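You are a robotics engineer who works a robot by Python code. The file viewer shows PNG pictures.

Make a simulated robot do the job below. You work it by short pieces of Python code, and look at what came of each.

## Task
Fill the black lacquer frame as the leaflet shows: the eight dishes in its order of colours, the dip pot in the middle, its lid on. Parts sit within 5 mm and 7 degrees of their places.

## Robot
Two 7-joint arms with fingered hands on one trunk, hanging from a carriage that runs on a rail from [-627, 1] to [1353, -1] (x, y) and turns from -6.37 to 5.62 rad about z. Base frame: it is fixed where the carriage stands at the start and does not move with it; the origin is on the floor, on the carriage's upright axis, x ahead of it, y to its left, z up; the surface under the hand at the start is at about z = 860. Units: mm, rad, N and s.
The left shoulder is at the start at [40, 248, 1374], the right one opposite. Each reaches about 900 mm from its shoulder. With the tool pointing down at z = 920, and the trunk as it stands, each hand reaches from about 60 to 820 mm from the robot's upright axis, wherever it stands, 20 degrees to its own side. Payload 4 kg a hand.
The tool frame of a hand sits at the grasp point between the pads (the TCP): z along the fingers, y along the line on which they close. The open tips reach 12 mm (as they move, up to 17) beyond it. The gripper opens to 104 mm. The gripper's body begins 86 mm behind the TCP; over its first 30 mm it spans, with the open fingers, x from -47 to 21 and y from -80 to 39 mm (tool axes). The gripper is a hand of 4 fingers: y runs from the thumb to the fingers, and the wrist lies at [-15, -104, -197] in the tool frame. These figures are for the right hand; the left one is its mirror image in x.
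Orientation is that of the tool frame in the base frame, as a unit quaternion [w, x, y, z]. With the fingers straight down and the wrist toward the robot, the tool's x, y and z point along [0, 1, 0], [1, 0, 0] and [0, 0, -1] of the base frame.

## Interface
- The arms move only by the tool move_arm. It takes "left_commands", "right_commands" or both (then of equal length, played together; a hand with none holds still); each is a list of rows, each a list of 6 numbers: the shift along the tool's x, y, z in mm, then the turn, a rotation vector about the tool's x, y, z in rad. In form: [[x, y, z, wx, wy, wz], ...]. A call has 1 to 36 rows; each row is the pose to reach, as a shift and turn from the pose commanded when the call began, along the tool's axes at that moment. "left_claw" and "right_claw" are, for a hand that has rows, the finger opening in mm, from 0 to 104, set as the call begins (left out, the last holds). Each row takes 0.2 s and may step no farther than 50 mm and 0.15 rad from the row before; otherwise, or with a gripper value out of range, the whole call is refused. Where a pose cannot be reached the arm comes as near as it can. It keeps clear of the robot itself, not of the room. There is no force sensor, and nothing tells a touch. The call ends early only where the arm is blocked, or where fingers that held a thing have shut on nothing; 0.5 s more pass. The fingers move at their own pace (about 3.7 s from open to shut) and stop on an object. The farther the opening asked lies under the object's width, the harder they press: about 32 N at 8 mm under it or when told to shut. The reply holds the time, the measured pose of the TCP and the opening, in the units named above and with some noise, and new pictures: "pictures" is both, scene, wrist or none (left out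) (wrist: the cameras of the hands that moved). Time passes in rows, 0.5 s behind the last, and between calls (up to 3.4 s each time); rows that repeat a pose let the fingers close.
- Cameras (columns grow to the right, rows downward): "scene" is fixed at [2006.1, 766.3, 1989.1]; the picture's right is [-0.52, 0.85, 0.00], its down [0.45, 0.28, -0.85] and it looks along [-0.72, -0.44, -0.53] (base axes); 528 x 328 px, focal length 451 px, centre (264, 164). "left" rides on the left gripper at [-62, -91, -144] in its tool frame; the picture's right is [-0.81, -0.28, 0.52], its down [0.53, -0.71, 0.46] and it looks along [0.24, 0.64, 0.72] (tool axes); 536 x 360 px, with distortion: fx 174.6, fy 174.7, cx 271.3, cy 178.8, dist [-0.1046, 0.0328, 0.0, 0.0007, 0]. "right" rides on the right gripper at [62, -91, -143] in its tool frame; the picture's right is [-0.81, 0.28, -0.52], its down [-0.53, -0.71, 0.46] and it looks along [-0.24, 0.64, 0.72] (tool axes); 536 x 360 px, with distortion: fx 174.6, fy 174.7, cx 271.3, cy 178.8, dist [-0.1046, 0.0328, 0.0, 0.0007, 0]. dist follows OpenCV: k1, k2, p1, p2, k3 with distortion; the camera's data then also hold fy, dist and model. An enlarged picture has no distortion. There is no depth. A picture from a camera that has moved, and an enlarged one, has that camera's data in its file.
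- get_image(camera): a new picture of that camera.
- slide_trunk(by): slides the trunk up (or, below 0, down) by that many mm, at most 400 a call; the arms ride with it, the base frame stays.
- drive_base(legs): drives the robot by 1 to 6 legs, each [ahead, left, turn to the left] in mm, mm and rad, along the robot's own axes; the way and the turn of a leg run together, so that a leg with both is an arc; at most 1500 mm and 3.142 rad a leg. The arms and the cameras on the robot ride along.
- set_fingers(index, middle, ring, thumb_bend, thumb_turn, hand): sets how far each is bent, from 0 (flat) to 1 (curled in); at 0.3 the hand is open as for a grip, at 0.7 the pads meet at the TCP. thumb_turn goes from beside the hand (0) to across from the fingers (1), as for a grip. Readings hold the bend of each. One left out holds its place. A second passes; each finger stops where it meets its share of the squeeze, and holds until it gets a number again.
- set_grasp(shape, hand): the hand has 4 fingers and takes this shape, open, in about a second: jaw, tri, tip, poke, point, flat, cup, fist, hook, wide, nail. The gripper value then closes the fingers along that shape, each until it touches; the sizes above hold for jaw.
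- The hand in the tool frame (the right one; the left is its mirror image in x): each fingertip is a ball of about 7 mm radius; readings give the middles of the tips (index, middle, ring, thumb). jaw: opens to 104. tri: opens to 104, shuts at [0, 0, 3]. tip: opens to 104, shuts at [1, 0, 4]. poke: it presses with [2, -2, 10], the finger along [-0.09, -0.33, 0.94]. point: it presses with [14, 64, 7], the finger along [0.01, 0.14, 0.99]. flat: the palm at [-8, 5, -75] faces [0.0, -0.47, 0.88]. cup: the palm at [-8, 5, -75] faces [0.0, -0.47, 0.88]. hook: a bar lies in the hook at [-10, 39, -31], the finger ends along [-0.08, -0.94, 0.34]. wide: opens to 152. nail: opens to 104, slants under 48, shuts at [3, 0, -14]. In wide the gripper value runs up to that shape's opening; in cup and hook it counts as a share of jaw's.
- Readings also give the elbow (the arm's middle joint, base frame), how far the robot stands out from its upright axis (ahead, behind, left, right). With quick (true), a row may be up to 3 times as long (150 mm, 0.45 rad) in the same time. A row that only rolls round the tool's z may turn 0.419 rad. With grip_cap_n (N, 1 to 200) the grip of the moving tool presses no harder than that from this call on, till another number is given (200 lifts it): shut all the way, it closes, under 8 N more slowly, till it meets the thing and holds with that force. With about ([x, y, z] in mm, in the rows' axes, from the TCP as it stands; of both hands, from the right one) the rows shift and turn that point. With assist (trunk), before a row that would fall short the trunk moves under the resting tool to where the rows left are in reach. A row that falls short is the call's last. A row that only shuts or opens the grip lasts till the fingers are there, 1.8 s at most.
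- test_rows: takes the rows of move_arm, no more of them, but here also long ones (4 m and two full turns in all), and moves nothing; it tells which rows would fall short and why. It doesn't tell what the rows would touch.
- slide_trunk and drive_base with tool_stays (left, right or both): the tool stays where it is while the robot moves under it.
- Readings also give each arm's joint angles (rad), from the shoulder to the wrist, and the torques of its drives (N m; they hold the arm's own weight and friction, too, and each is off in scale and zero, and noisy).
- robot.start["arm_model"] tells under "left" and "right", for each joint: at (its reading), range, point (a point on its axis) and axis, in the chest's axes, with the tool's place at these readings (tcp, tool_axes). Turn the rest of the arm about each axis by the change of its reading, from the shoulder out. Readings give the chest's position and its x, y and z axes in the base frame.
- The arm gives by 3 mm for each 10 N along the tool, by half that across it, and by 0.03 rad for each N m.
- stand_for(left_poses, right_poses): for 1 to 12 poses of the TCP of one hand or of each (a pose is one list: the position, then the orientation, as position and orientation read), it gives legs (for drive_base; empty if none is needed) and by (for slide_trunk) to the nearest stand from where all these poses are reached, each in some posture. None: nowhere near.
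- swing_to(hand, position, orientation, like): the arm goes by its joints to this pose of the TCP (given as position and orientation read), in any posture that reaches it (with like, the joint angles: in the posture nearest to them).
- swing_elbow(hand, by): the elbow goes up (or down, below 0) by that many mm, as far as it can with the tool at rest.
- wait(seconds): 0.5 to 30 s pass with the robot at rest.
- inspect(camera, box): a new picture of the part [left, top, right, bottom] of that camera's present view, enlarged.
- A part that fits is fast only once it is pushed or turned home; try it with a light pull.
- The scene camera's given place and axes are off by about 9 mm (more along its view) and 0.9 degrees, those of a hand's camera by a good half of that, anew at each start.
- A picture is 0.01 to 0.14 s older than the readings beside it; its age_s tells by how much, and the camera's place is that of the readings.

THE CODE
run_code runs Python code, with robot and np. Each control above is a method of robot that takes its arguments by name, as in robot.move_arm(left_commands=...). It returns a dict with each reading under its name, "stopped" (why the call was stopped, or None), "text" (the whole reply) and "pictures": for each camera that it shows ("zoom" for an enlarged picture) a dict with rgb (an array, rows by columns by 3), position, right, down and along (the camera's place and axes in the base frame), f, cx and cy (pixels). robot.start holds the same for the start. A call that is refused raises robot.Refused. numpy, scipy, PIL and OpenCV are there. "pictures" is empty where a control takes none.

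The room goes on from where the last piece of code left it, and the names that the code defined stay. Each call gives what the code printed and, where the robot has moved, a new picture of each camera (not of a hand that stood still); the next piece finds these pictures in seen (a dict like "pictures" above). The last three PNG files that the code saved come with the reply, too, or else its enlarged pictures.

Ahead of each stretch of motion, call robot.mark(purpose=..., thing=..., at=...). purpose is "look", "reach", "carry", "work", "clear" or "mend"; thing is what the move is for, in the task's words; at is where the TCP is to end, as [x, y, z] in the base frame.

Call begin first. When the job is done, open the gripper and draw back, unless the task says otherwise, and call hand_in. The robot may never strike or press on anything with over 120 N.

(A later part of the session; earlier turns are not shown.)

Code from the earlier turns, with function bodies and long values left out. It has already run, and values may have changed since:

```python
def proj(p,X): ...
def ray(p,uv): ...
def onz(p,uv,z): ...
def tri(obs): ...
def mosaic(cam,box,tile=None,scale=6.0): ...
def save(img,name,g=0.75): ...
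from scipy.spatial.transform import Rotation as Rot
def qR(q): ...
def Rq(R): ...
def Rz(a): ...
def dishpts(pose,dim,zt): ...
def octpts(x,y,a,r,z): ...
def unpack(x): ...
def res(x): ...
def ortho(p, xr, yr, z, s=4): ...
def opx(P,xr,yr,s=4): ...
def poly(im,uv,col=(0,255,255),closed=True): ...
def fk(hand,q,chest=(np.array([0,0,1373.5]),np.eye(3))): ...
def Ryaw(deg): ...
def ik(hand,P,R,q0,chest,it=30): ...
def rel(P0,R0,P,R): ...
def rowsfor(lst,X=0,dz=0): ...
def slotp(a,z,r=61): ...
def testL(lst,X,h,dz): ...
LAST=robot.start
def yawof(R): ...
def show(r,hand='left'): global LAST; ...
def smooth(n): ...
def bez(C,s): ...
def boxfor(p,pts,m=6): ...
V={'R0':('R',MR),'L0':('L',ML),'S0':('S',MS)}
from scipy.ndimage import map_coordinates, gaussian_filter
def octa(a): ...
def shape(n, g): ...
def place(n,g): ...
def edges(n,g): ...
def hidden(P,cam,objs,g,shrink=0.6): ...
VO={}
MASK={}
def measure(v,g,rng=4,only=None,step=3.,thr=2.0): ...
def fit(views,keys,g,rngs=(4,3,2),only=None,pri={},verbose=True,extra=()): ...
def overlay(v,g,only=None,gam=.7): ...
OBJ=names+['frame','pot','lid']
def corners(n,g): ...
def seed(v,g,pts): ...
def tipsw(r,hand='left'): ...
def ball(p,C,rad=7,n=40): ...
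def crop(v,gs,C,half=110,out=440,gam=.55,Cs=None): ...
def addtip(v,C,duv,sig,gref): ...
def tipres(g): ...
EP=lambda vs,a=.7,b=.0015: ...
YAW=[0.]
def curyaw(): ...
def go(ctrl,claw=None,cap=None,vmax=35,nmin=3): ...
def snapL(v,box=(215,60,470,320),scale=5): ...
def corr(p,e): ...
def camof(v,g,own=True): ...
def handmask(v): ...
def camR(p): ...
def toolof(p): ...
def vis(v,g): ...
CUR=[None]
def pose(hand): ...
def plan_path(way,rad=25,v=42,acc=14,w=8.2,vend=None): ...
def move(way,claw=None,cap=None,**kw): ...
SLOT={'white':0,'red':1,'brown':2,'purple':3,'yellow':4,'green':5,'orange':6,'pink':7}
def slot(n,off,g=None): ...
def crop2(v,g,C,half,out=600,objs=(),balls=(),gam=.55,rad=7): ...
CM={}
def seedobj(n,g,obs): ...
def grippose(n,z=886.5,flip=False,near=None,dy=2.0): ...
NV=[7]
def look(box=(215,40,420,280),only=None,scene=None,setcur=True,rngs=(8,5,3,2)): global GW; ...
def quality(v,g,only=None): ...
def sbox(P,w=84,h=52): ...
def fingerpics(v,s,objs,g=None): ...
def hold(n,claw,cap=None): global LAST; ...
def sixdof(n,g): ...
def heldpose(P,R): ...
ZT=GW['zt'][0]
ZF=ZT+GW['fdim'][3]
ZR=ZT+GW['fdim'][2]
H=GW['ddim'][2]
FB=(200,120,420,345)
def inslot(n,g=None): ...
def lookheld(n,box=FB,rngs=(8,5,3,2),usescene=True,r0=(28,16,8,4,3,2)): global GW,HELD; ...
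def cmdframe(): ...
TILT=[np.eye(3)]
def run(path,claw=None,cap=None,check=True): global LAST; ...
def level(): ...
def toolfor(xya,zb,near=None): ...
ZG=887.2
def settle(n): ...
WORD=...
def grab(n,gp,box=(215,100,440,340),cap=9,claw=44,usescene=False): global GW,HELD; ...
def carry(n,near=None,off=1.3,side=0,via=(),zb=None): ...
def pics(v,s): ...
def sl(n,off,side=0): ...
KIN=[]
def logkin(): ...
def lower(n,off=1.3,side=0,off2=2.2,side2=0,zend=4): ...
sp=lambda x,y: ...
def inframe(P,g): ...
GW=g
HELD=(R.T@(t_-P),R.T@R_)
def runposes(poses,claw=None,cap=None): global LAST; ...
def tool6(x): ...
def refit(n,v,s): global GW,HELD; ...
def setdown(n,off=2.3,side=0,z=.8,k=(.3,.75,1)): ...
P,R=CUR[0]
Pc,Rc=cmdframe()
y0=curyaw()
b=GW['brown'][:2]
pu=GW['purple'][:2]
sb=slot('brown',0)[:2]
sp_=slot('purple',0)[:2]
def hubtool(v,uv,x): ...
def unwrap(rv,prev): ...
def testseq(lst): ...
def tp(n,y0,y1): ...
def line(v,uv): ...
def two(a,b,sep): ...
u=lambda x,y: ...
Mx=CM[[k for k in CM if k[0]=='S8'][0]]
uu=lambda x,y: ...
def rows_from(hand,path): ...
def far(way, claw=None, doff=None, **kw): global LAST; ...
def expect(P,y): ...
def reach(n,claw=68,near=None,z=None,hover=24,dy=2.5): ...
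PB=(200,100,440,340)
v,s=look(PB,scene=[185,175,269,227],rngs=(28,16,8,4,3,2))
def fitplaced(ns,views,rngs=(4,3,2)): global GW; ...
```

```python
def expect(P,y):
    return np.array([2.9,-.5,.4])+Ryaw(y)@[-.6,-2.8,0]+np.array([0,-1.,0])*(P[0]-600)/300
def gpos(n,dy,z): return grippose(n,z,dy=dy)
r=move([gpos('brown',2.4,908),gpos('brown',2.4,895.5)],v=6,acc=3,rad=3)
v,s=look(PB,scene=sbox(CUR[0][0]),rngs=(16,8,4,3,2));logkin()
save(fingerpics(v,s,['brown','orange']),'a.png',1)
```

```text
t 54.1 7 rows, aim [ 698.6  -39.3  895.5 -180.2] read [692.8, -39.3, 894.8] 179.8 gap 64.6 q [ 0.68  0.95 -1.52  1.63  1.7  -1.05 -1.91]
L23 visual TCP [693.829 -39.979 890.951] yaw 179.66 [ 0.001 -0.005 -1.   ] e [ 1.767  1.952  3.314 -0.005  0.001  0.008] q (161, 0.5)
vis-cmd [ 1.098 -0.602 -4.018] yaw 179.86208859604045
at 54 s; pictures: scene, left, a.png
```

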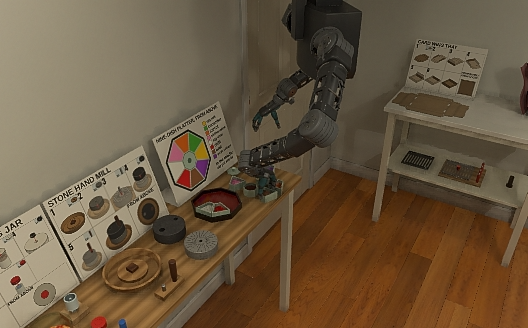

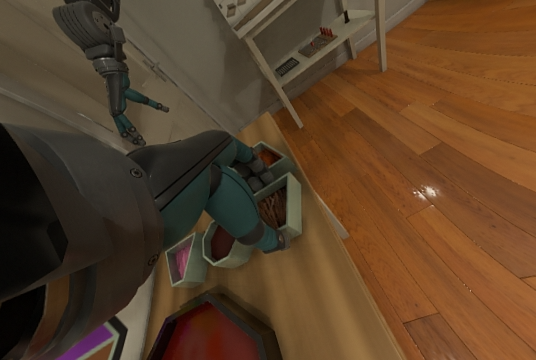

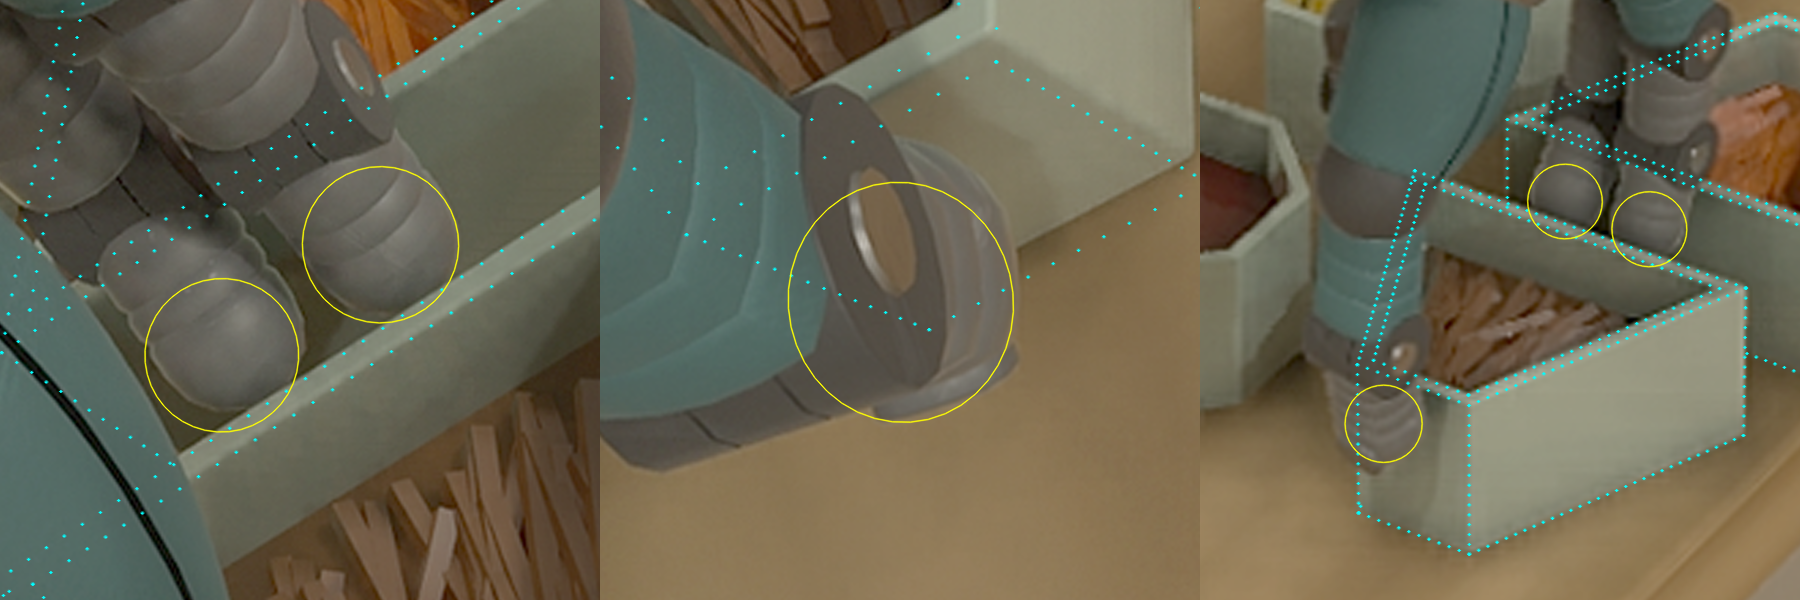

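```python
def coarse(v,g,only,span=5.,step=.6):
    p=camof(v,g);objs=VO[v];im=gaussian_filter(255*(V[v][1]['rgb'].astype(np.float32).mean(2)/255)**.7,1.0)
    gy,gx=np.gradient(im);h,w=im.shape;PP=[];NN=[]
    for n in (only or objs):
        E,K=edges(n,g)
        for e,k in zip(E,K):
            if k=='fl' or ((e-p['position'])@p['along']).min()<30: continue
            P=np.linspace(e[0],e[1],max(3,int(np.linalg.norm(e[1]-e[0])/4)))[1:-1];uv=proj(p,P)
            ok=~hidden(P,p['position'],objs,g)&(uv[:,0]>50)&(uv[:,0]<w-50)&(uv[:,1]>40)&(uv[:,1]<h-40)
            P=P[ok];uv=uv[ok]
            if v in MASK: P=P[MASK[v][uv[:,1].astype(int),uv[:,0].astype(int)]==0]
            a,b=proj(p,e);t=(b-a)/np.linalg.norm(b-a);PP.append(P);NN.append(np.tile([-t[1],t[0]],(len(P),1)))
    PP=np.vstack(PP);NN=np.vstack(NN);ax=np.arange(-span,span+.01,step);best=[]
    for d in np.stack(np.meshgrid(ax,ax,ax[np.abs(ax)<=span*.7]),-1).reshape(-1,3):
        uv=np.round(proj(p,PP-d)).astype(int);x=np.clip(uv[:,0],0,w-1);y=np.clip(uv[:,1],0,h-1)
        best.append((np.minimum(np.abs(gx[y,x]*NN[:,0]+gy[y,x]*NN[:,1]),4).mean(),*d))
    best=np.array(best);return best[best[:,0].argmax()]
def locate(v,Pexp,only=None):
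    global GW
    p=V[v][1];A=camR(p);g=dict(GW);g['e'+v]=np.r_[A.T@(Pexp-toolof(p)[0]),0,0,0]
    b=coarse(v,g,only);g['e'+v][:3]+=A.T@b[1:]
    GW=fit([v],['e'+v],g,rngs=(6,4,3,2),pri={'e'+v:(g['e'+v].copy(),np.array([2,2,2,.003,.003,.003]))},only=only,verbose=False)
    P,R=vis(v,GW);print(v,'visual TCP',P,'yaw %.2f'%yawof(R),R[:,2],'off aim',P-Pexp,'score %.2f'%b[0],'q',quality(v,GW,only));CUR[0]=(P,R)
def look(box=(215,40,420,280),only=None,scene=None,rngs=None):
    NV[0]+=1;v='L%d'%NV[0];snapL(v,box);handmask(v);locate(v,CUR[0][0].copy(),only);s=None
    if scene is not None:
        s='S%d'%NV[0];V[s]=('S',mosaic('scene',list(scene)));VO[s]=list(OBJ)
    return v,s
KIN.pop();locate(v,np.array([698.6,-39.3,895.5]));logkin()
save(fingerpics(v,s,['brown','orange']),'a.png',1)
```

```text
L23 visual TCP [697.91  -39.224 895.226] yaw 179.91 [-0.003  0.001 -1.   ] off aim [-0.69   0.076 -0.274] score 3.12 q (307, 0.5)
vis-cmd [5.18  0.153 0.256] yaw 179.86208859604045
at 54 s; pictures: scene, a.png
```

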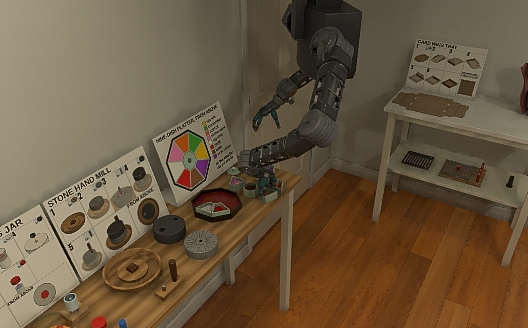

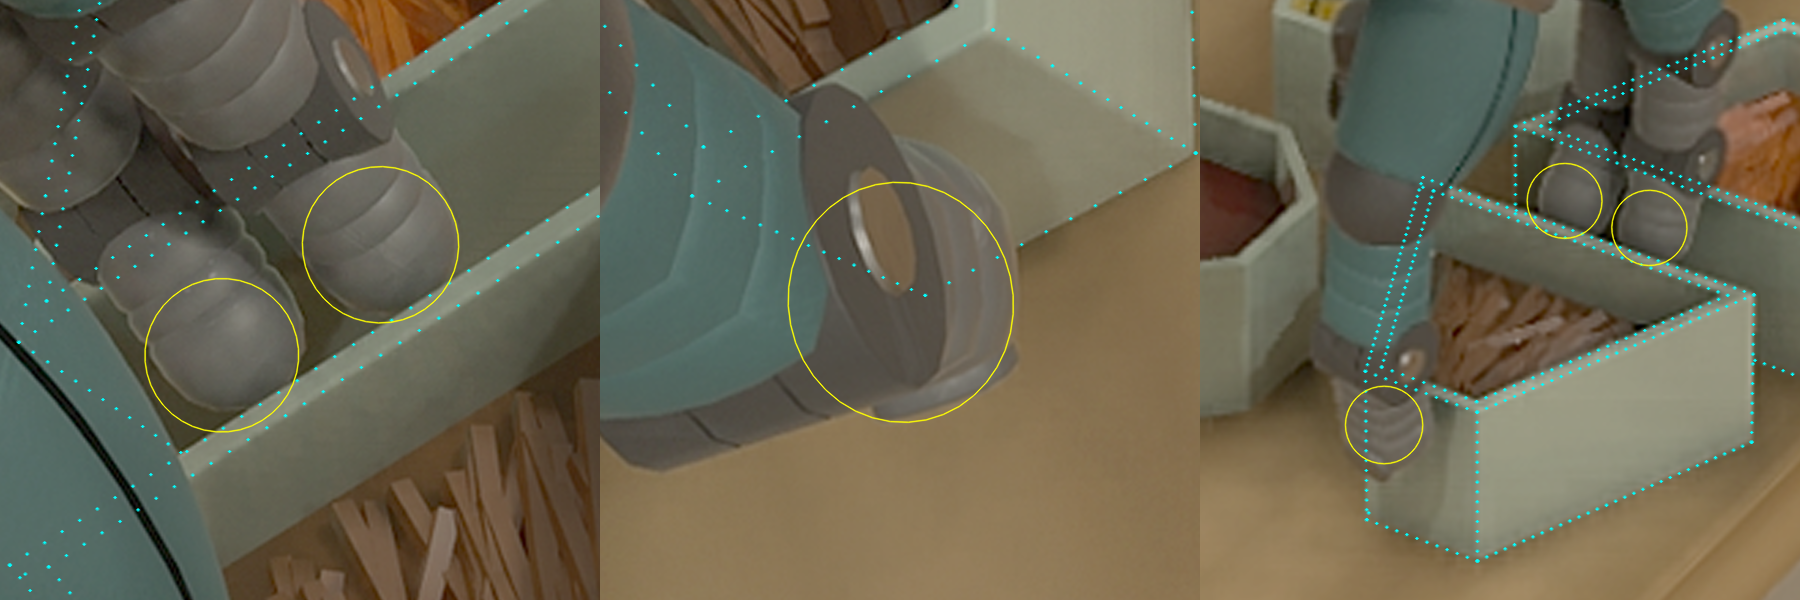

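```python
r=move([gpos('brown',5.3,893.5),gpos('brown',11.5,893.5),gpos('brown',7.8,ZG)],v=5,acc=3,rad=1.5)
def afternudge(n,d):
    global GW
    GW[n]=GW[n]-np.r_[d*np.cos(GW[n][2]),d*np.sin(GW[n][2]),0]
    v,s=look(PB,scene=sbox(CUR[0][0]),only=[o for o in OBJ if o!=n])
    GW=fit([v,s],[n],GW,rngs=(12,6,3,2),only=[n])
    P,R=CUR[0];print('dish in tool',R.T@(place(n,GW)[0]-P));return v,s
v,s=afternudge('brown',5)
save(fingerpics(v,s,['brown','orange']),'a.png',1)
```

```text
t 55.7 6 rows, aim [ 704.   -39.3  887.2 -180.2] read [700.5, -38.9, 886.5] 179.8 gap 64.7 q [ 0.67  0.93 -1.52  1.59  1.71 -1.05 -1.94]
L24 visual TCP [705.298 -39.813 887.03 ] yaw 179.78 [-0.005  0.003 -1.   ] off aim [ 1.322 -0.473 -0.17 ] score 3.16 q (167, 0.5)
{'L24': (104, 0.47), 'S24': (100, 0.49)}
brown [701.1798 -39.9121  -3.1433] +- [0.0564 0.0663 0.0025]
dish in tool [ 0.195  3.985 29.332]
at 56 s; pictures: scene, left, a.png
```

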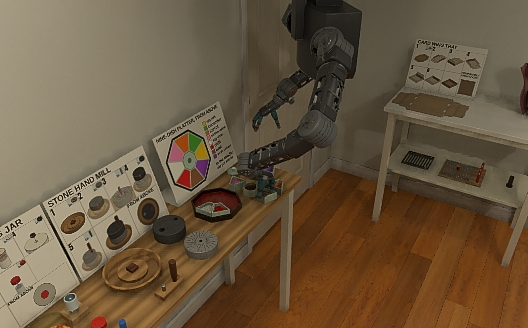

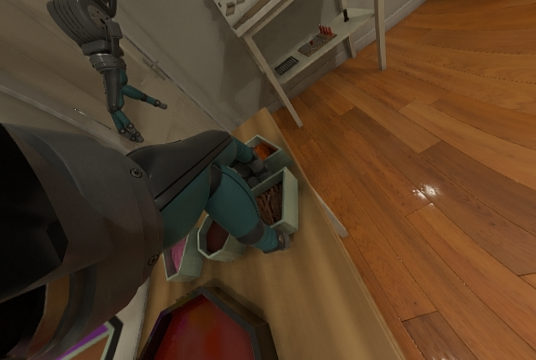

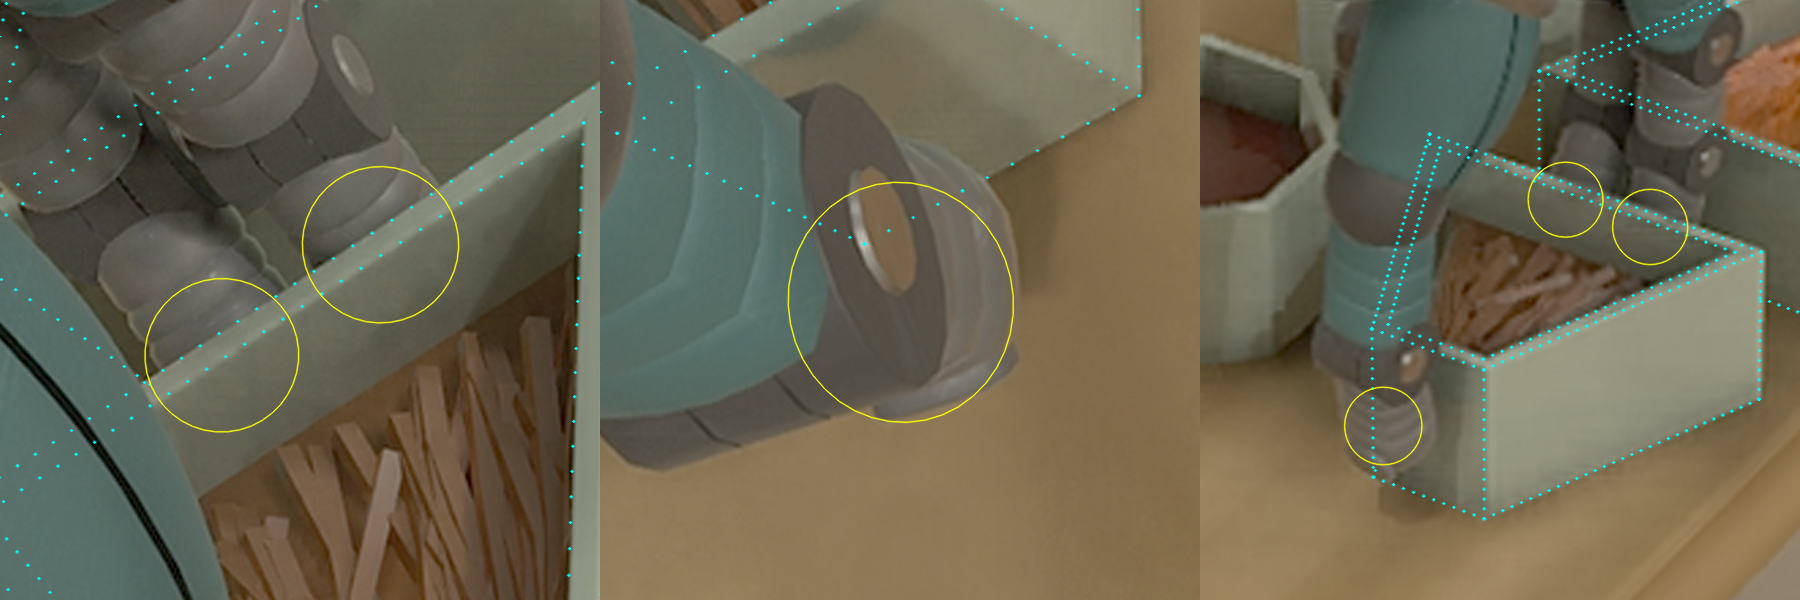

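```python
def close(n,box=PB,cap=9,claw=44,gp=None,rows=2):
    global HELD,GW
    if gp is None: hold(rows,claw,cap)
    else: run([gp]*(rows+2),claw,cap)
    v,s=look(box,only=[o for o in OBJ if o!=n],scene=sbox(CUR[0][0]))
    GW[n]=h=sixdof(n,GW)
    GW=fit([v],[n],GW,rngs=(10,6,3,2),only=[n],pri={n:(h,np.array([2,2,.03,.2,.005,.005]))})
    P,R=CUR[0];t_,R_=place(n,GW);HELD=(R.T@(t_-P),R.T@R_);print('moved',GW[n]-h,'in hand',HELD[0],LAST['left_fingertips'])
    save(fingerpics(v,s,[n]),'a.png',1)
    return v,s
v,s=close('brown')
```

```text
t 57.0 None gap 53.4 [[-9.3, 33.6, 4.0], [9.3, 33.7, 4.2], [25.0, -6.8, -61.9], [-0.2, -35.6, 3.1]] [0.49, 0.49, 0.99, 0.49, 1.0]
L25 visual TCP [705.069 -39.532 887.064] yaw 179.75 [-0.005  0.003 -1.   ] off aim [-0.229  0.281  0.034] score 3.03 q (173, 0.5)
{'L25': (34, 0.55)}
brown [699.5167 -40.3159  -3.1987 857.7327  -0.0019   0.0014] +- [0.2777 0.1759 0.0044 0.1991 0.0039 0.0047]
moved [-1.663 -0.404 -0.055  0.017 -0.002  0.001] in hand [ 0.91   5.41  29.354] [[-9.3, 33.6, 4.0], [9.3, 33.7, 4.2], [25.0, -6.8, -61.9], [-0.2, -35.6, 3.1]]
at 57 s; pictures: scene, left, a.png
```

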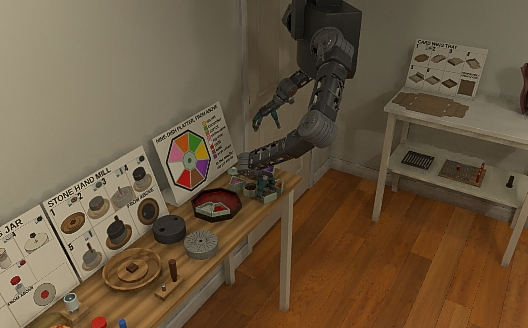

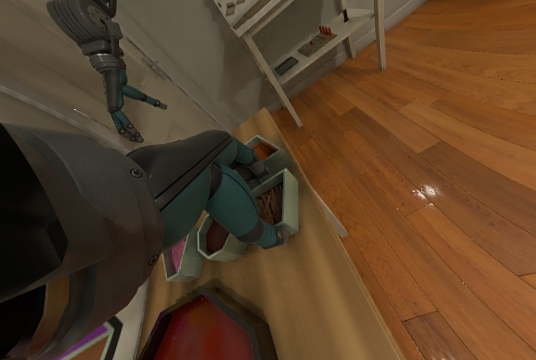

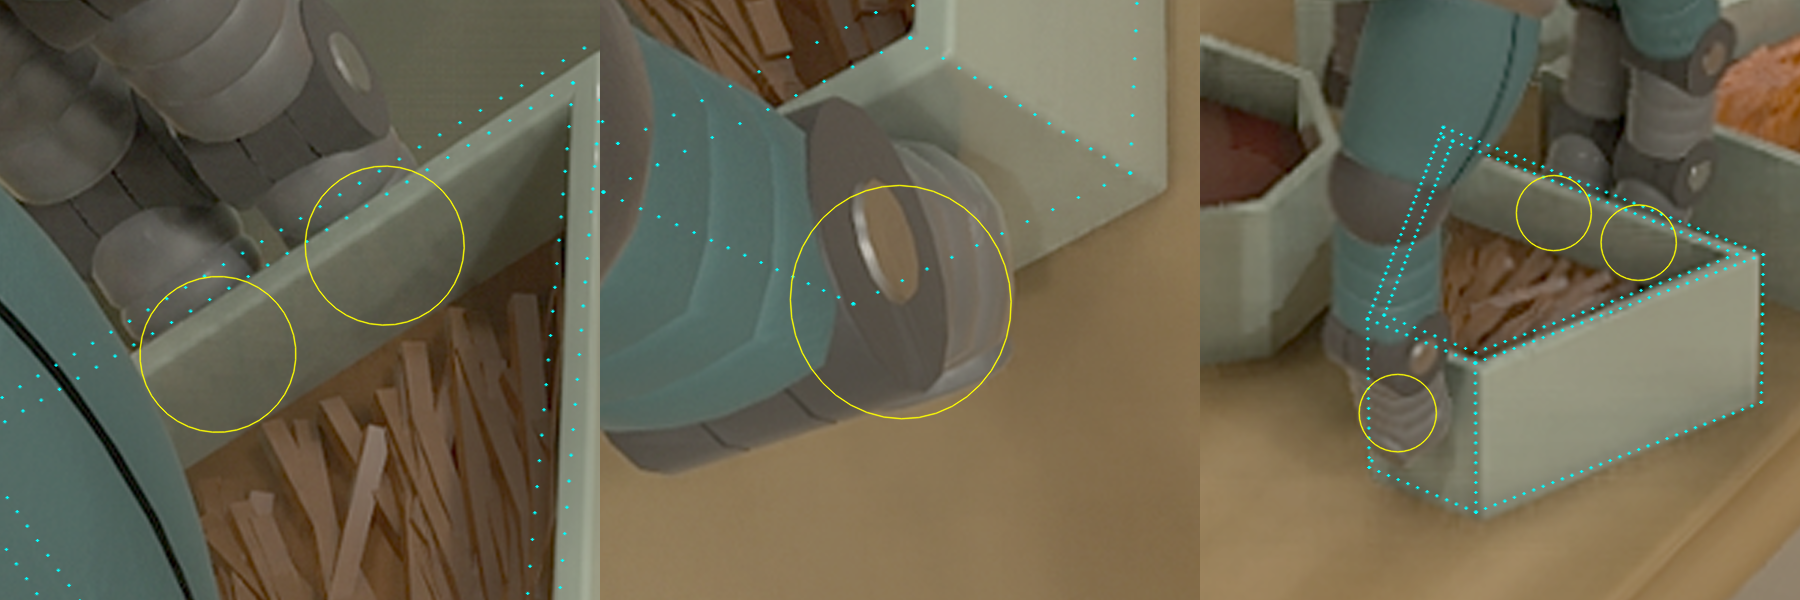

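```python
def coarseobj(n,views,g,sig,N=6000):
    o,i,H_,B=shape(n,g);t,R=place(n,g);E,K=edges(n,g);data=[];x0=sixdof(n,g);sig=np.array(sig,float)
    for v in views:
        p=camof(v,g);im=gaussian_filter(255*(V[v][1]['rgb'].astype(np.float32).mean(2)/255)**.7,1.3 if v[0]=='L' else .8);gy,gx=np.gradient(im);h,w=im.shape;PP=[];NN=[]
        for e,k in zip(E,K):
            P=np.linspace(e[0],e[1],max(3,int(np.linalg.norm(e[1]-e[0])/3)))[1:-1];uv=proj(p,P)
            ok=~hidden(P,p['position'],VO[v],g)&(uv[:,0]>10)&(uv[:,0]<w-10)&(uv[:,1]>10)&(uv[:,1]<h-10);P=P[ok];uv=uv[ok]
            if v in MASK: P=P[MASK[v][uv[:,1].astype(int),uv[:,0].astype(int)]==0]
            a,b=proj(p,e);tt=(b-a)/np.linalg.norm(b-a);PP.append((P-t)@R);NN.append(np.tile([-tt[1],tt[0]],(len(P),1)))
        data.append((p,gx,gy,np.vstack(PP),np.vstack(NN)))
    piv=np.array([0,0,H_*.75]);c0=t+R@piv;rs=np.random.RandomState(0)
    def mats(Dx):
        Q=(Rot.from_rotvec(np.outer(x0[2]+Dx[:,2],[0,0,1]))*Rot.from_rotvec(np.c_[x0[4:]+Dx[:,4:],np.zeros(len(Dx))])).as_matrix()
        return Q,c0+Dx[:,[0,1,3]]-Q@piv
    def score(Dx):
        Q,T_=mats(Dx);sc=0
        for p,gx,gy,L,NN in data:
            W=np.einsum('kij,nj->kni',Q,L)+T_[:,None];uv=np.round(proj(p,W.reshape(-1,3))).astype(int)
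            x=np.clip(uv[:,0],0,gx.shape[1]-1).reshape(len(Dx),-1);y=np.clip(uv[:,1],0,gx.shape[0]-1).reshape(len(Dx),-1)
            sc=sc+np.minimum(np.abs(gx[y,x]*NN[:,0]+gy[y,x]*NN[:,1]),3.5).mean(1)
        return sc-.01*((Dx/sig)**2).sum(1)
    Dx=rs.randn(N,6)*sig;Dx[0]=0
    for k in (.4,.25,.15,.08):
        top=Dx[np.argsort(-score(Dx))[:40]];Dx=np.vstack([top,top[rs.randint(40,size=N//2)]+rs.randn(N//2,6)*sig*k])
    d=Dx[[score(Dx).argmax()]];T_=mats(d)[1][0]
    return np.r_[T_[:2],x0[2]+d[0,2],T_[2],x0[4:]+d[0,4:]]
def fitobj(n,views,sig):
    global GW
    h=sixdof(n,GW);g=dict(GW);g[n]=coarseobj(n,views,GW,sig)
    GW=fit(views,[n],g,rngs=(3,2),only=[n],pri={n:(h,np.array(sig)*1.5)},verbose=False)
    print(n,GW[n],'change',GW[n]-h,[quality(v,GW,[n]) for v in views])
def sethold(n):
    global HELD
    P,R=CUR[0];t_,R_=place(n,GW);HELD=(R.T@(t_-P),R.T@R_);print('in hand',HELD[0],HELD[1][:2,2])
def close(n,box=PB,cap=9,claw=44,gp=None,rows=2):
    if gp is None: hold(rows,claw,cap)
    else: run([gp]*(rows+2),claw,cap)
    v,s=look(box,only=[o for o in OBJ if o!=n],scene=sbox(CUR[0][0]))
    fitobj(n,[v,s],[1.5,1.5,.02,.15,.004,.004]);sethold(n);print(LAST['left_fingertips'])
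    save(fingerpics(v,s,[n]),'a.png',1)
    return v,s
def lookheld(n,box=FB,**kw):
    GW[n]=heldpose(*CUR[0])
    v,s=look(box,scene=sbox(CUR[0][0]-[0,0,15]),only=[o for o in OBJ if o!=n])
    GW[n]=heldpose(*CUR[0]);fitobj(n,[v,s],[.8,.8,.015,.6,.025,.012]);sethold(n)
    if n in SLOT: inslot(n)
    return v,s
GW['brown']=np.array([701.18,-39.9,-3.1433,ZT,0,0])
fitobj('brown',[v,s],[1.5,1.5,.02,.15,.004,.004]);sethold('brown')
save(fingerpics(v,s,['brown']),'a.png',1)
b=slot('brown',0)[:2];P=CUR[0][0]
for y1 in (94,-266): print(y1,testseq([[*P[:2],940,-180],[*b,940,y1],[*b,894,y1],[*b,894,y1+np.sign(y1)*8]]))
print([ (k,LAST[k]) for k in LAST if 'allow' in k])
```

```text
brown [702.524 -39.767  -3.152 857.772  -0.004   0.001] change [ 1.344  0.133 -0.009  0.056 -0.004  0.001] [(100, 0.5), (111, 0.5)]
in hand [ 0.348  2.405 29.302] [0.    0.006]
94 (10, 'every row is in reach')
-266 (5, 'left hand would fall short: row 3, 4, 5 (row 3: joint 7 at its end (1 is at the shoulder); short by 5.0 mm and 0.035 rad; another posture of the arm reaches the last pose; with assist the robot looks ')
[("left joints allow a turn about the tool's z of", [2.618, -1.047])]
at 57 s; pictures: scene, a.png
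```

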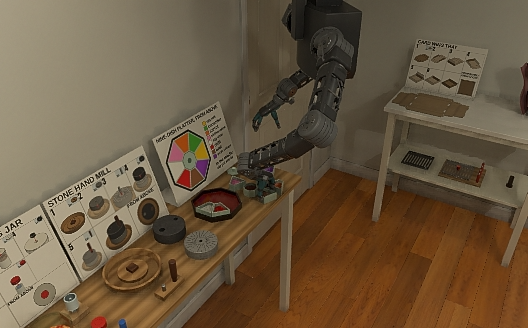

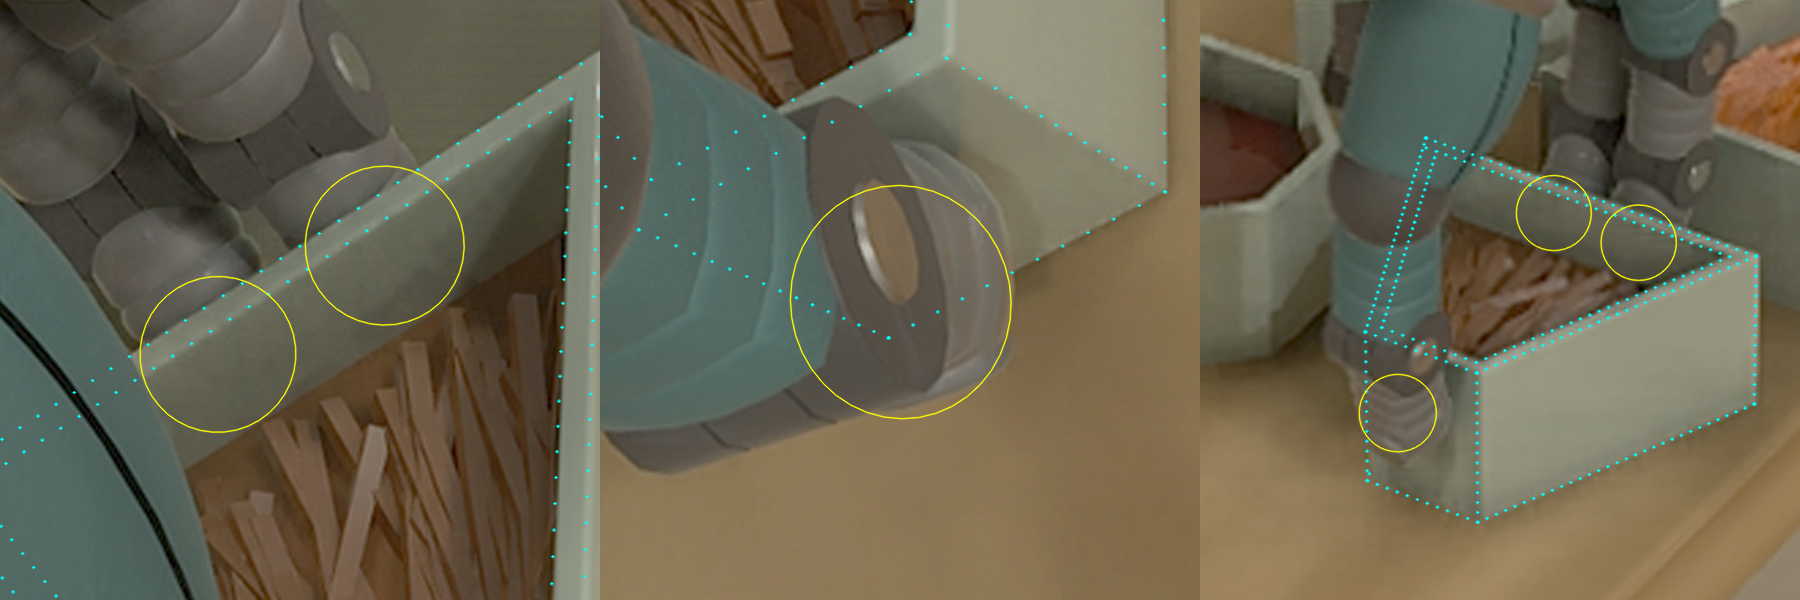

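```python
def carry(n,near=None,off=-2.5,side=0,split=False):
    TILT[0]=np.eye(3);tg=toolfor(sl(n,off,side),ZF+H+8,near);P=CUR[0][0];zc=ZF+H+13+HELD[0][2];y=curyaw()
    robot.mark(purpose='carry',thing=WORD[n],at=[float(tg[0]),float(tg[1]),895.])
    if split:
        far([[P[0],P[1],zc,y]],v=30,acc=6,w=8.2)
        far([tg],doff=expect(tg,tg[3]),v=34,acc=7,w=8.2)
    else: far([[P[0],P[1],zc,y],[tg[0],tg[1],zc,tg[3]],tg],doff=expect(tg,tg[3]),rad=[18,25],v=34,acc=6,w=8.2)
    v,s=lookheld(n);pics(v,s);return v,s
v,s=carry('brown',near=94,side=2,split=True)
```

```text
code48:16: RuntimeWarning: invalid value encountered in divide
  s_=np.cumsum(np.linalg.norm(np.diff(np.vstack([[*P,curyaw()],path])[:,[0,1,3]],axis=0),axis=1));s_/=s_[-1]
Traceback (most recent call last):
  File "code54", line 9, in <module>
    v,s=carry('brown',near=94,side=2,split=True)
        ~~~~~^^^^^^^^^^^^^^^^^^^^^^^^^^^^^^^^^^^
  File "code54", line 5, in carry
    far([[P[0],P[1],zc,y]],v=30,acc=6,w=8.2)
    ~~~^^^^^^^^^^^^^^^^^^^^^^^^^^^^^^^^^^^^^
  File "code48", line 21, in far
    t=robot.test_rows(left_commands=rows)['text']
      ~~~~~~~~~~~~~~~^^^^^^^^^^^^^^^^^^^^
Refused: NaN is not a number from -1500 to 1500
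at 57 s; pictures: scene
```

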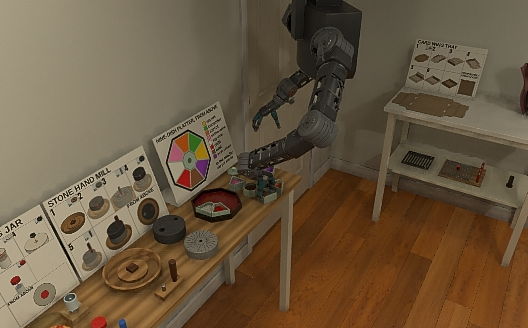

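```python
def far(way,claw=None,doff=None,**kw):
    global LAST
    Pc,Rc=cmdframe();P,R=CUR[0];d0=P-Pc;d1=d0 if doff is None else np.array(doff,float);TILT[0]=np.eye(3)
    t0=Rot.from_matrix(Ryaw(yawof(R)).T@Rc).as_rotvec();kw.setdefault('w',8.2)
    path=plan_path(way,**kw);rows=[];prev=np.zeros(3)
    s_=np.cumsum(np.linalg.norm(np.diff(np.vstack([[*P,curyaw()],path])[:,[0,1,3]],axis=0),axis=1));s_/=max(s_[-1],1e-3)
    for i,p in enumerate(path):
        T_=Rot.from_rotvec(t0*(1-min(1,(i+1)/3)**2)).as_matrix()
        prev=unwrap(Rot.from_matrix(Rc.T@Ryaw(p[3])@T_).as_rotvec(),prev)
        rows.append([float(x) for x in (*(Rc.T@(p[:3]-d0-(d1-d0)*s_[i]-Pc)),*prev)])
    t=robot.test_rows(left_commands=rows)['text']
    if 'fall short' in t: raise RuntimeError(t)
    r=robot.move_arm(left_commands=rows,**({} if claw is None else {'left_claw':claw}))
    YAW[0]=path[-1][3];LAST=r;CUR[0]=(path[-1][:3].copy(),Ryaw(path[-1][3]))
    print('t',r['clock'],len(path),'rows, aim',np.round(path[-1],1),'read',r['left_position'],'%.1f'%yawof(qR(r['left_orientation'])),'gap',r['left_finger_gap'],'q',np.round(r['left_joint angles'],2),r['left_elbow'],r['left_fingertips'])
    if r['stopped']: CUR[0]=None;raise RuntimeError(r['text'])
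    return r
v,s=carry('brown',near=94,side=2,split=True)
```

```text
t 58.7 7 rows, aim [ 705.1  -39.5  941.6 -180.3] read [698.7, -37.8, 942.5] 179.8 gap 52.9 q [ 0.74  1.03 -1.51  1.76  1.72 -1.1  -1.84] [808.7, 242.0, 1333.8] [[-9.3, 33.6, 3.7], [9.3, 33.7, 4.2], [24.2, -4.2, -65.6], [-0.2, -35.6, 3.1]]
Traceback (most recent call last):
  File "code55", line 18, in <module>
    v,s=carry('brown',near=94,side=2,split=True)
        ~~~~~^^^^^^^^^^^^^^^^^^^^^^^^^^^^^^^^^^^
  File "code54", line 6, in carry
    far([tg],doff=expect(tg,tg[3]),v=34,acc=7,w=8.2)
    ~~~^^^^^^^^^^^^^^^^^^^^^^^^^^^^^^^^^^^^^^^^^^^^^
  File "code55", line 11, in far
    t=robot.test_rows(left_commands=rows)['text']
      ~~~~~~~~~~~~~~~^^^^^^^^^^^^^^^^^^^^
Refused: the rows must be a list of 1 to 36 entries
at 59 s; pictures: scene, left
```

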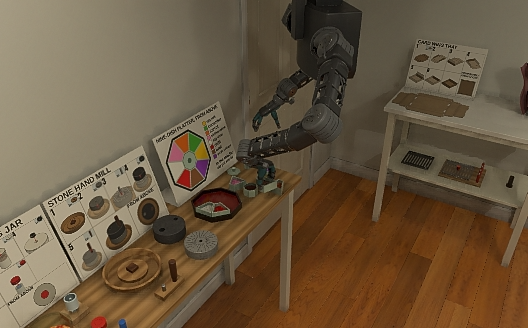

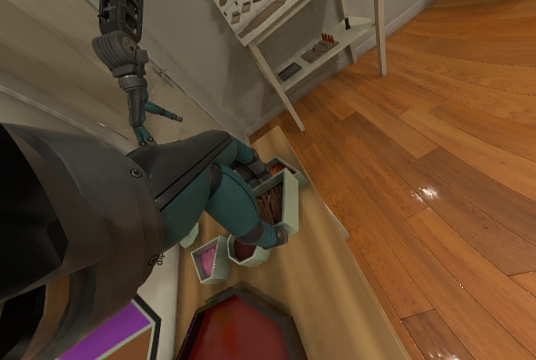

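```python
tg=toolfor(sl('brown',-2.5,2),ZF+H+11,94)
far([tg],doff=expect(tg,tg[3]),v=34,acc=8,w=8.5)
v,s=lookheld('brown');pics(v,s);logkin()
```

```text
t 66.3 35 rows, aim [ 842.2 -131.9  939.6   94.4] read [839.4, -128.9, 939.0] 94.1 gap 52.8 q [ 0.32 -0.15  0.05  1.21 -0.61 -2.01  2.34] [590.9, 17.5, 1178.0] [[-9.3, 33.6, 3.7], [9.3, 33.7, 4.2], [25.4, -3.9, -65.2], [0.8, -35.2, 2.3]]
L26 visual TCP [ 841.685 -132.698  939.006] yaw 94.07 [-0.001 -0.006 -1.   ] off aim [-0.501 -0.749 -0.626] score 3.66 q (711, 0.5)
brown [ 841.08  -130.563    1.623  909.889    0.       0.006] change [-0.05  -0.058 -0.013  0.199 -0.001 -0.006] [(97, 0.25), (167, 0.25)]
in hand [ 0.402  2.35  29.104] [0.001 0.   ]
brown: out -3.44 side 2.64 turn -1.07 deg, over floor 44.21, tilt [-0.     0.006]
vis-cmd [ 3.114 -4.92   0.006] yaw 94.38850395354102
at 66 s; pictures: scene, left, a.png
```

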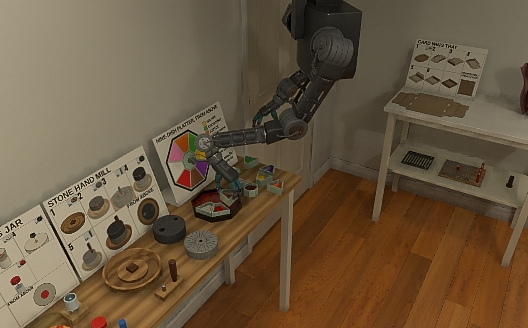

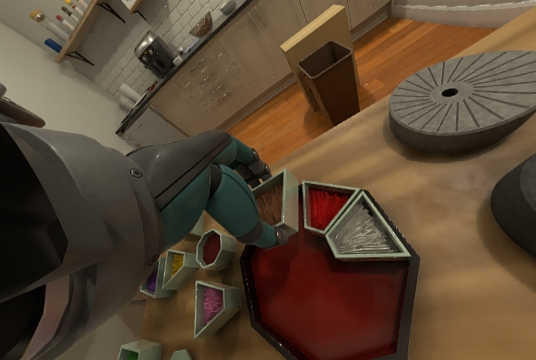

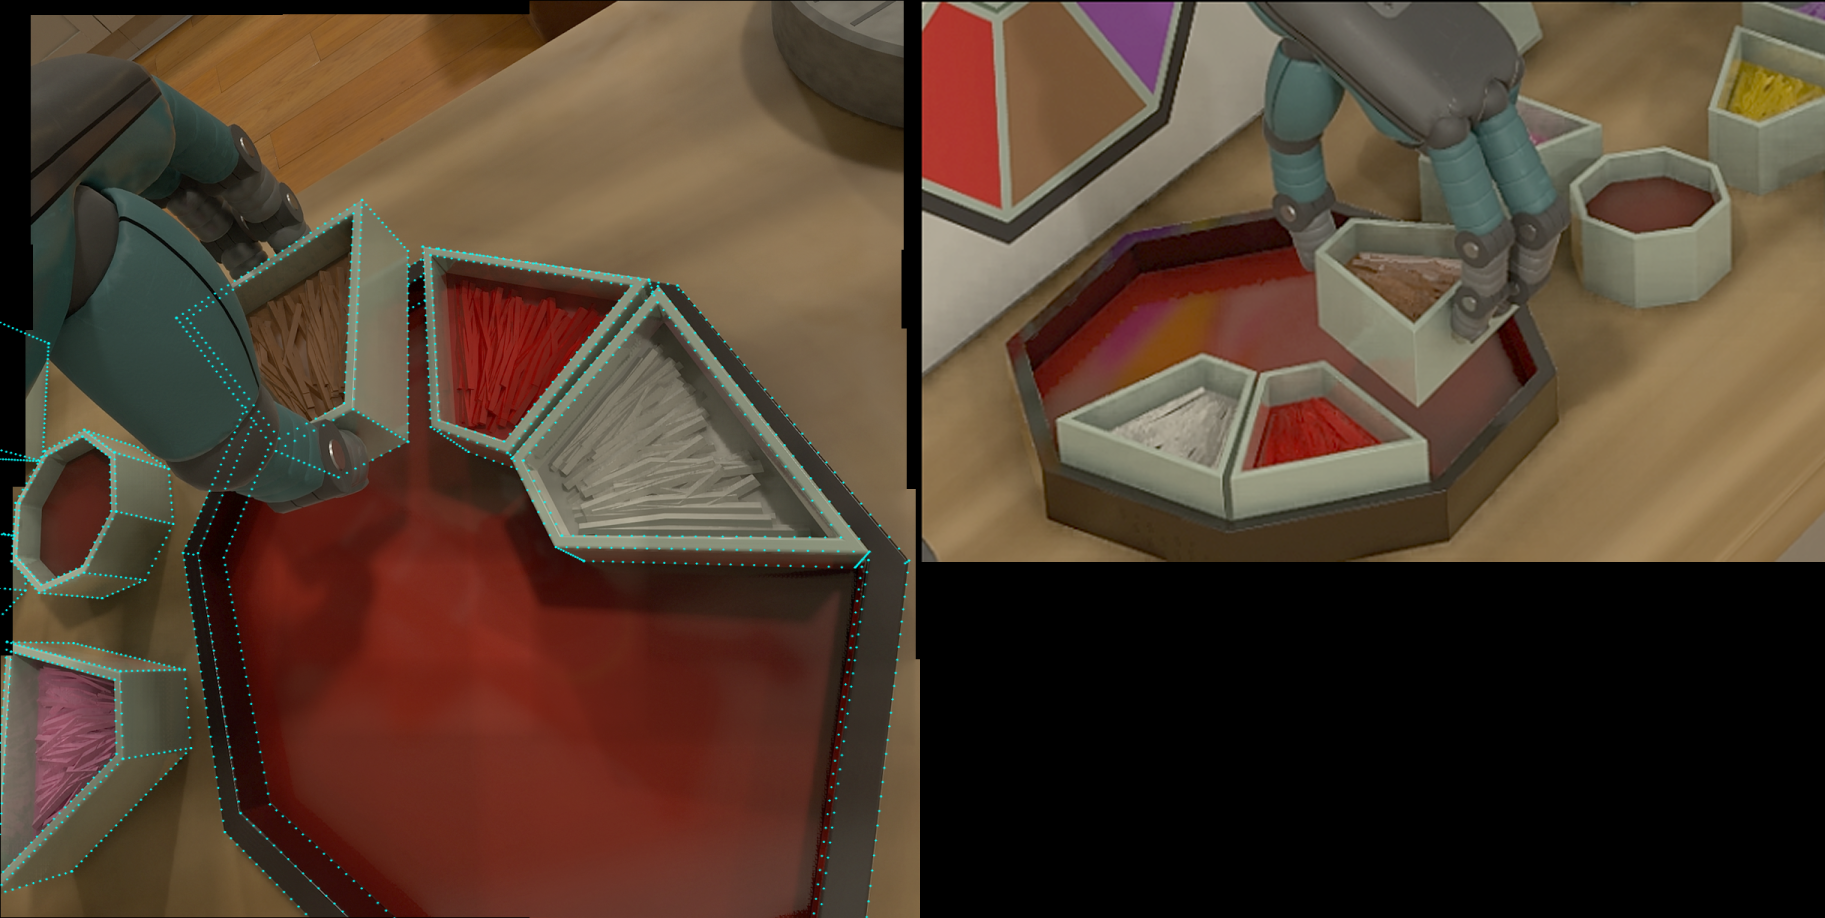

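```python
def lower(n,off=-2.5,side=0,off2=1.3,side2=0,zend=4,top=None):
    P,R=CUR[0]
    if np.abs(GW[n][4:]).max()>.012: level()
    else: TILT[0]=Ryaw(yawof(R)).T@R
    way=[toolfor(sl(n,*(top or (off,side))),ZF+H+3),toolfor(sl(n,off,side),ZR-3),toolfor(sl(n,off2,side2),ZF+zend)]
    move(way,v=8,acc=3,rad=2)
    v,s=lookheld(n);pics(v,s);return v,s
v,s=lower('brown',side=2,side2=.3)
```

```text
t 68.3 9 rows, aim [ 843.7 -127.8  898.8   95.1] read [841.5, -123.3, 898.5] 95.4 gap 52.6 q [ 0.35 -0.03 -0.1   1.06 -0.36 -1.95  2.51]
L27 visual TCP [ 843.827 -127.092  897.953] yaw 95.38 [-0.004  0.002 -1.   ] off aim [ 0.103  0.697 -0.843] score 3.44 q (482, 0.5)
brown [ 843.36  -124.541    1.661  869.143    0.007   -0.001] change [0.271 0.204 0.015 0.287 0.005 0.001] [(57, 0.25), (105, 0.22)]
in hand [ 0.114  2.528 28.816] [-0.003  0.001]
brown: out 2.40 side -0.06 turn 1.10 deg, over floor 3.46, tilt [ 0.007 -0.   ]
at 68 s; pictures: scene, left, a.png
```

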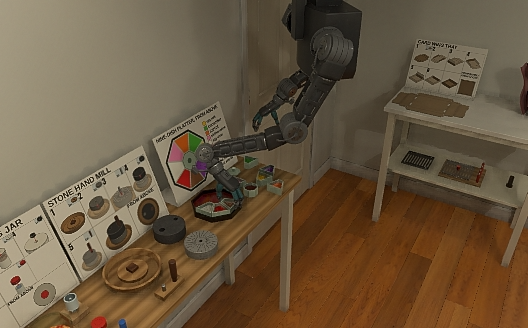

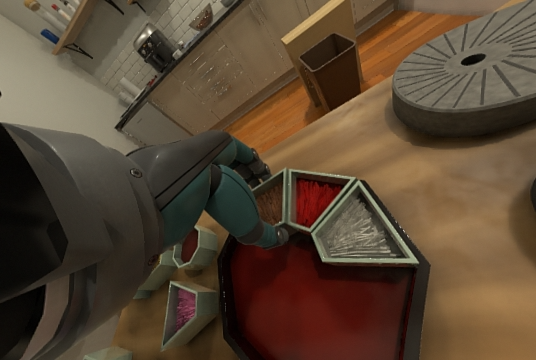

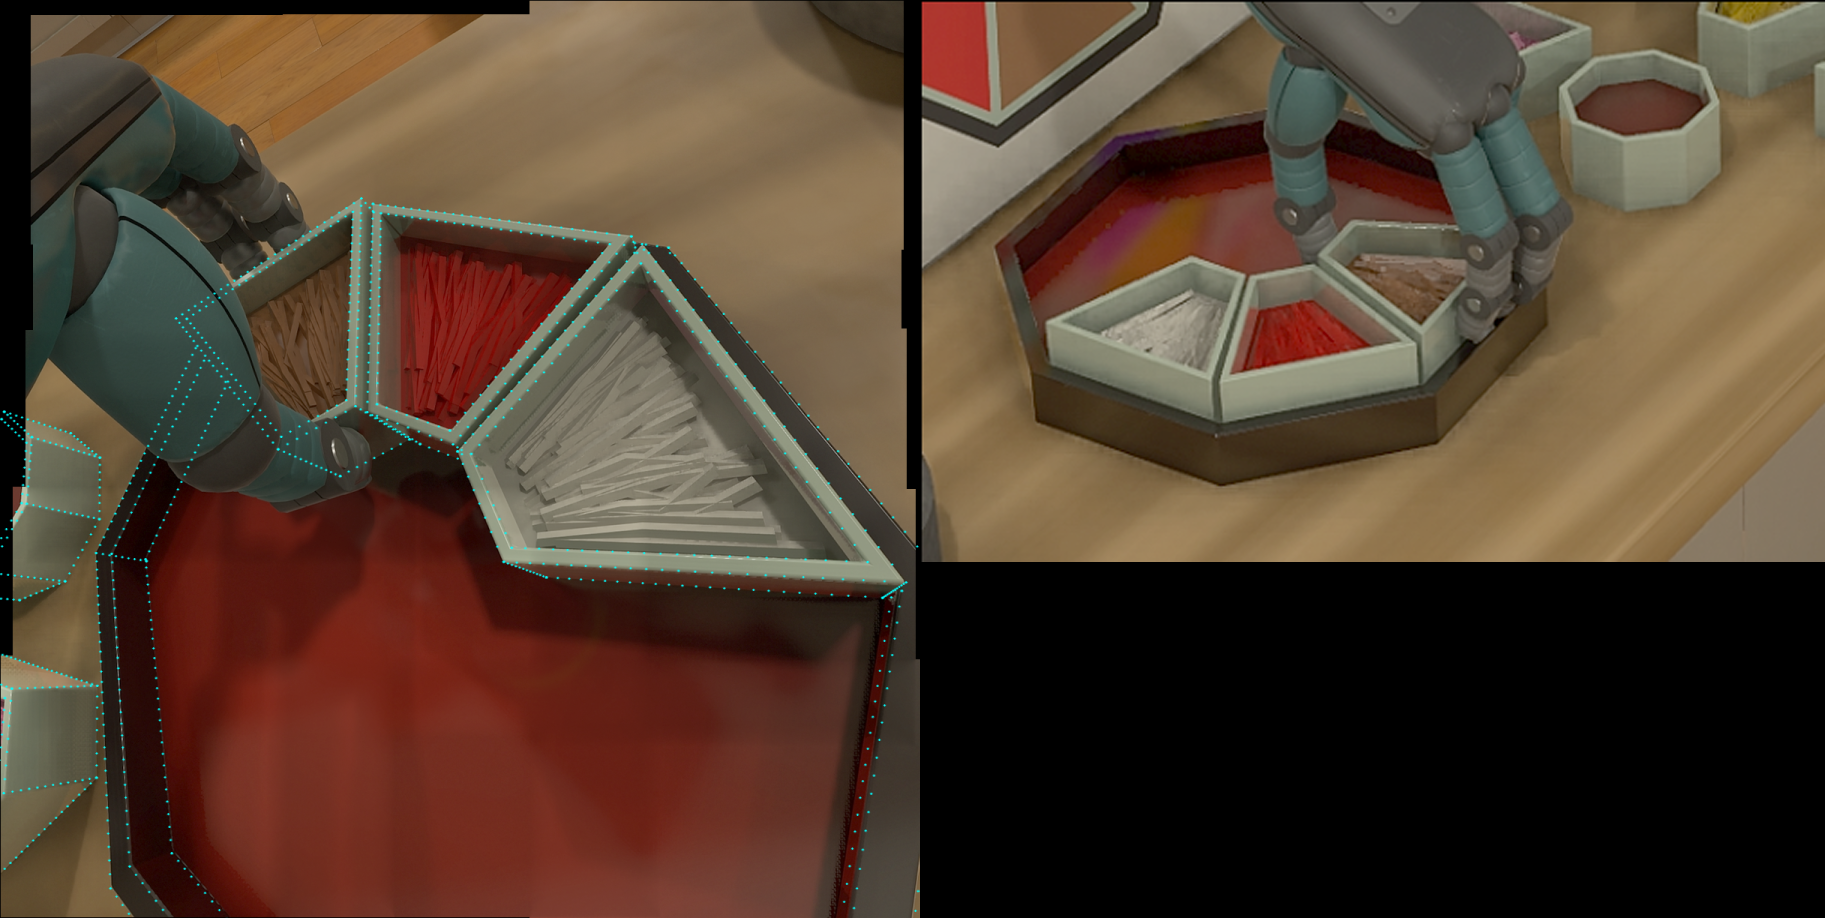

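```python
def slotvals(n):
    s0=slot(n,0);d=Rz(-s0[2])[:2,:2]@(GW[n][:2]-s0[:2])
    return d[0],d[1],np.degrees((GW[n][2]-s0[2]+np.pi)%(2*np.pi)-np.pi),GW[n][3]-ZF,np.abs(GW[n][4:]).max()
def finish(n,off=2.3,side=0,z=.5):
    setdown(n,off,side,z,k=(.55,1))
    v,s=lookheld(n);o,sd_,tn,h,tl=slotvals(n)
    if not(1.3<o<3.5 and abs(sd_-side)<1.1 and abs(tn)<1.5 and h<2.2 and tl<.03):
        pics(v,s);raise RuntimeError('not right yet')
    release(n)
def release(n):
    robot.mark(purpose='clear',thing=WORD[n],at=[float(CUR[0][0][0]),float(CUR[0][0][1]),935.])
    hold(1,68);settle(n)
finish('brown',2.3,-.1)
gp=reach('purple',claw=64,near=0,dy=4.1,hover=21)
v,s=look(PB,scene=[185,175,269,227]);logkin()
fitplaced(['white','red','brown'],[s]);pics(v,s)
```

```text
t 69.0 None aim [ 843.824 -127.199  894.989] read [841.3, -123.7, 895.8] gap 52.6
L28 visual TCP [ 843.534 -127.179  895.598] yaw 94.56 [-0.004  0.002 -1.   ] off aim [-0.291  0.02   0.609] score 3.70 q (473, 0.5)
brown [ 842.999 -124.657    1.649  866.855    0.011   -0.001] change [-0.091 -0.041  0.002  0.067  0.004 -0.   ] [(54, 0.25), (95, 0.25)]
in hand [ 0.208  2.495 28.749] [-0.007  0.001]
brown: out 2.31 side 0.31 turn 0.39 deg, over floor 1.18, tilt [ 0.011 -0.   ]
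t 70.3 None gap 70.9 [[-10.0, 42.5, 4.7], [9.4, 40.8, 4.5], [25.5, -6.8, -56.7], [-0.3, -41.9, 2.1]] [0.43, 0.44, 0.95, 0.43, 0.99]
t 74.8 20 rows, aim [ 524.3 -126.4  908.2    0.7] read [524.5, -125.2, 907.7] 0.8 gap 66.1 q [-0.25  0.22 -1.03  1.83 -0.72 -1.69  1.83] [517.2, 223.7, 1156.6] [[-9.6, 39.1, 4.3], [9.5, 38.7, 3.9], [24.3, -7.1, -55.1], [0.0, -39.5, 2.9]]
L29 visual TCP [ 524.244 -125.37   907.882] yaw 0.94 [-0.004 -0.002 -1.   ] off aim [-0.088  1.05  -0.318] score 3.66 q (914, 0.25)
vis-cmd [ 0.218 -0.223 -0.118] yaw 0.7162238873710741
white: out 2.43 side -0.65 turn -0.58 deg, over floor 0.00, tilt [0. 0.]
red: out 2.60 side -0.42 turn 0.63 deg, over floor -0.00, tilt [-0. -0.]
brown: out 1.15 side -0.29 turn 0.41 deg, over floor 0.00, tilt [0. 0.]
[(340, 0.19)] frame [(579, 0.25)]
at 75 s; pictures: scene, left, a.png
```

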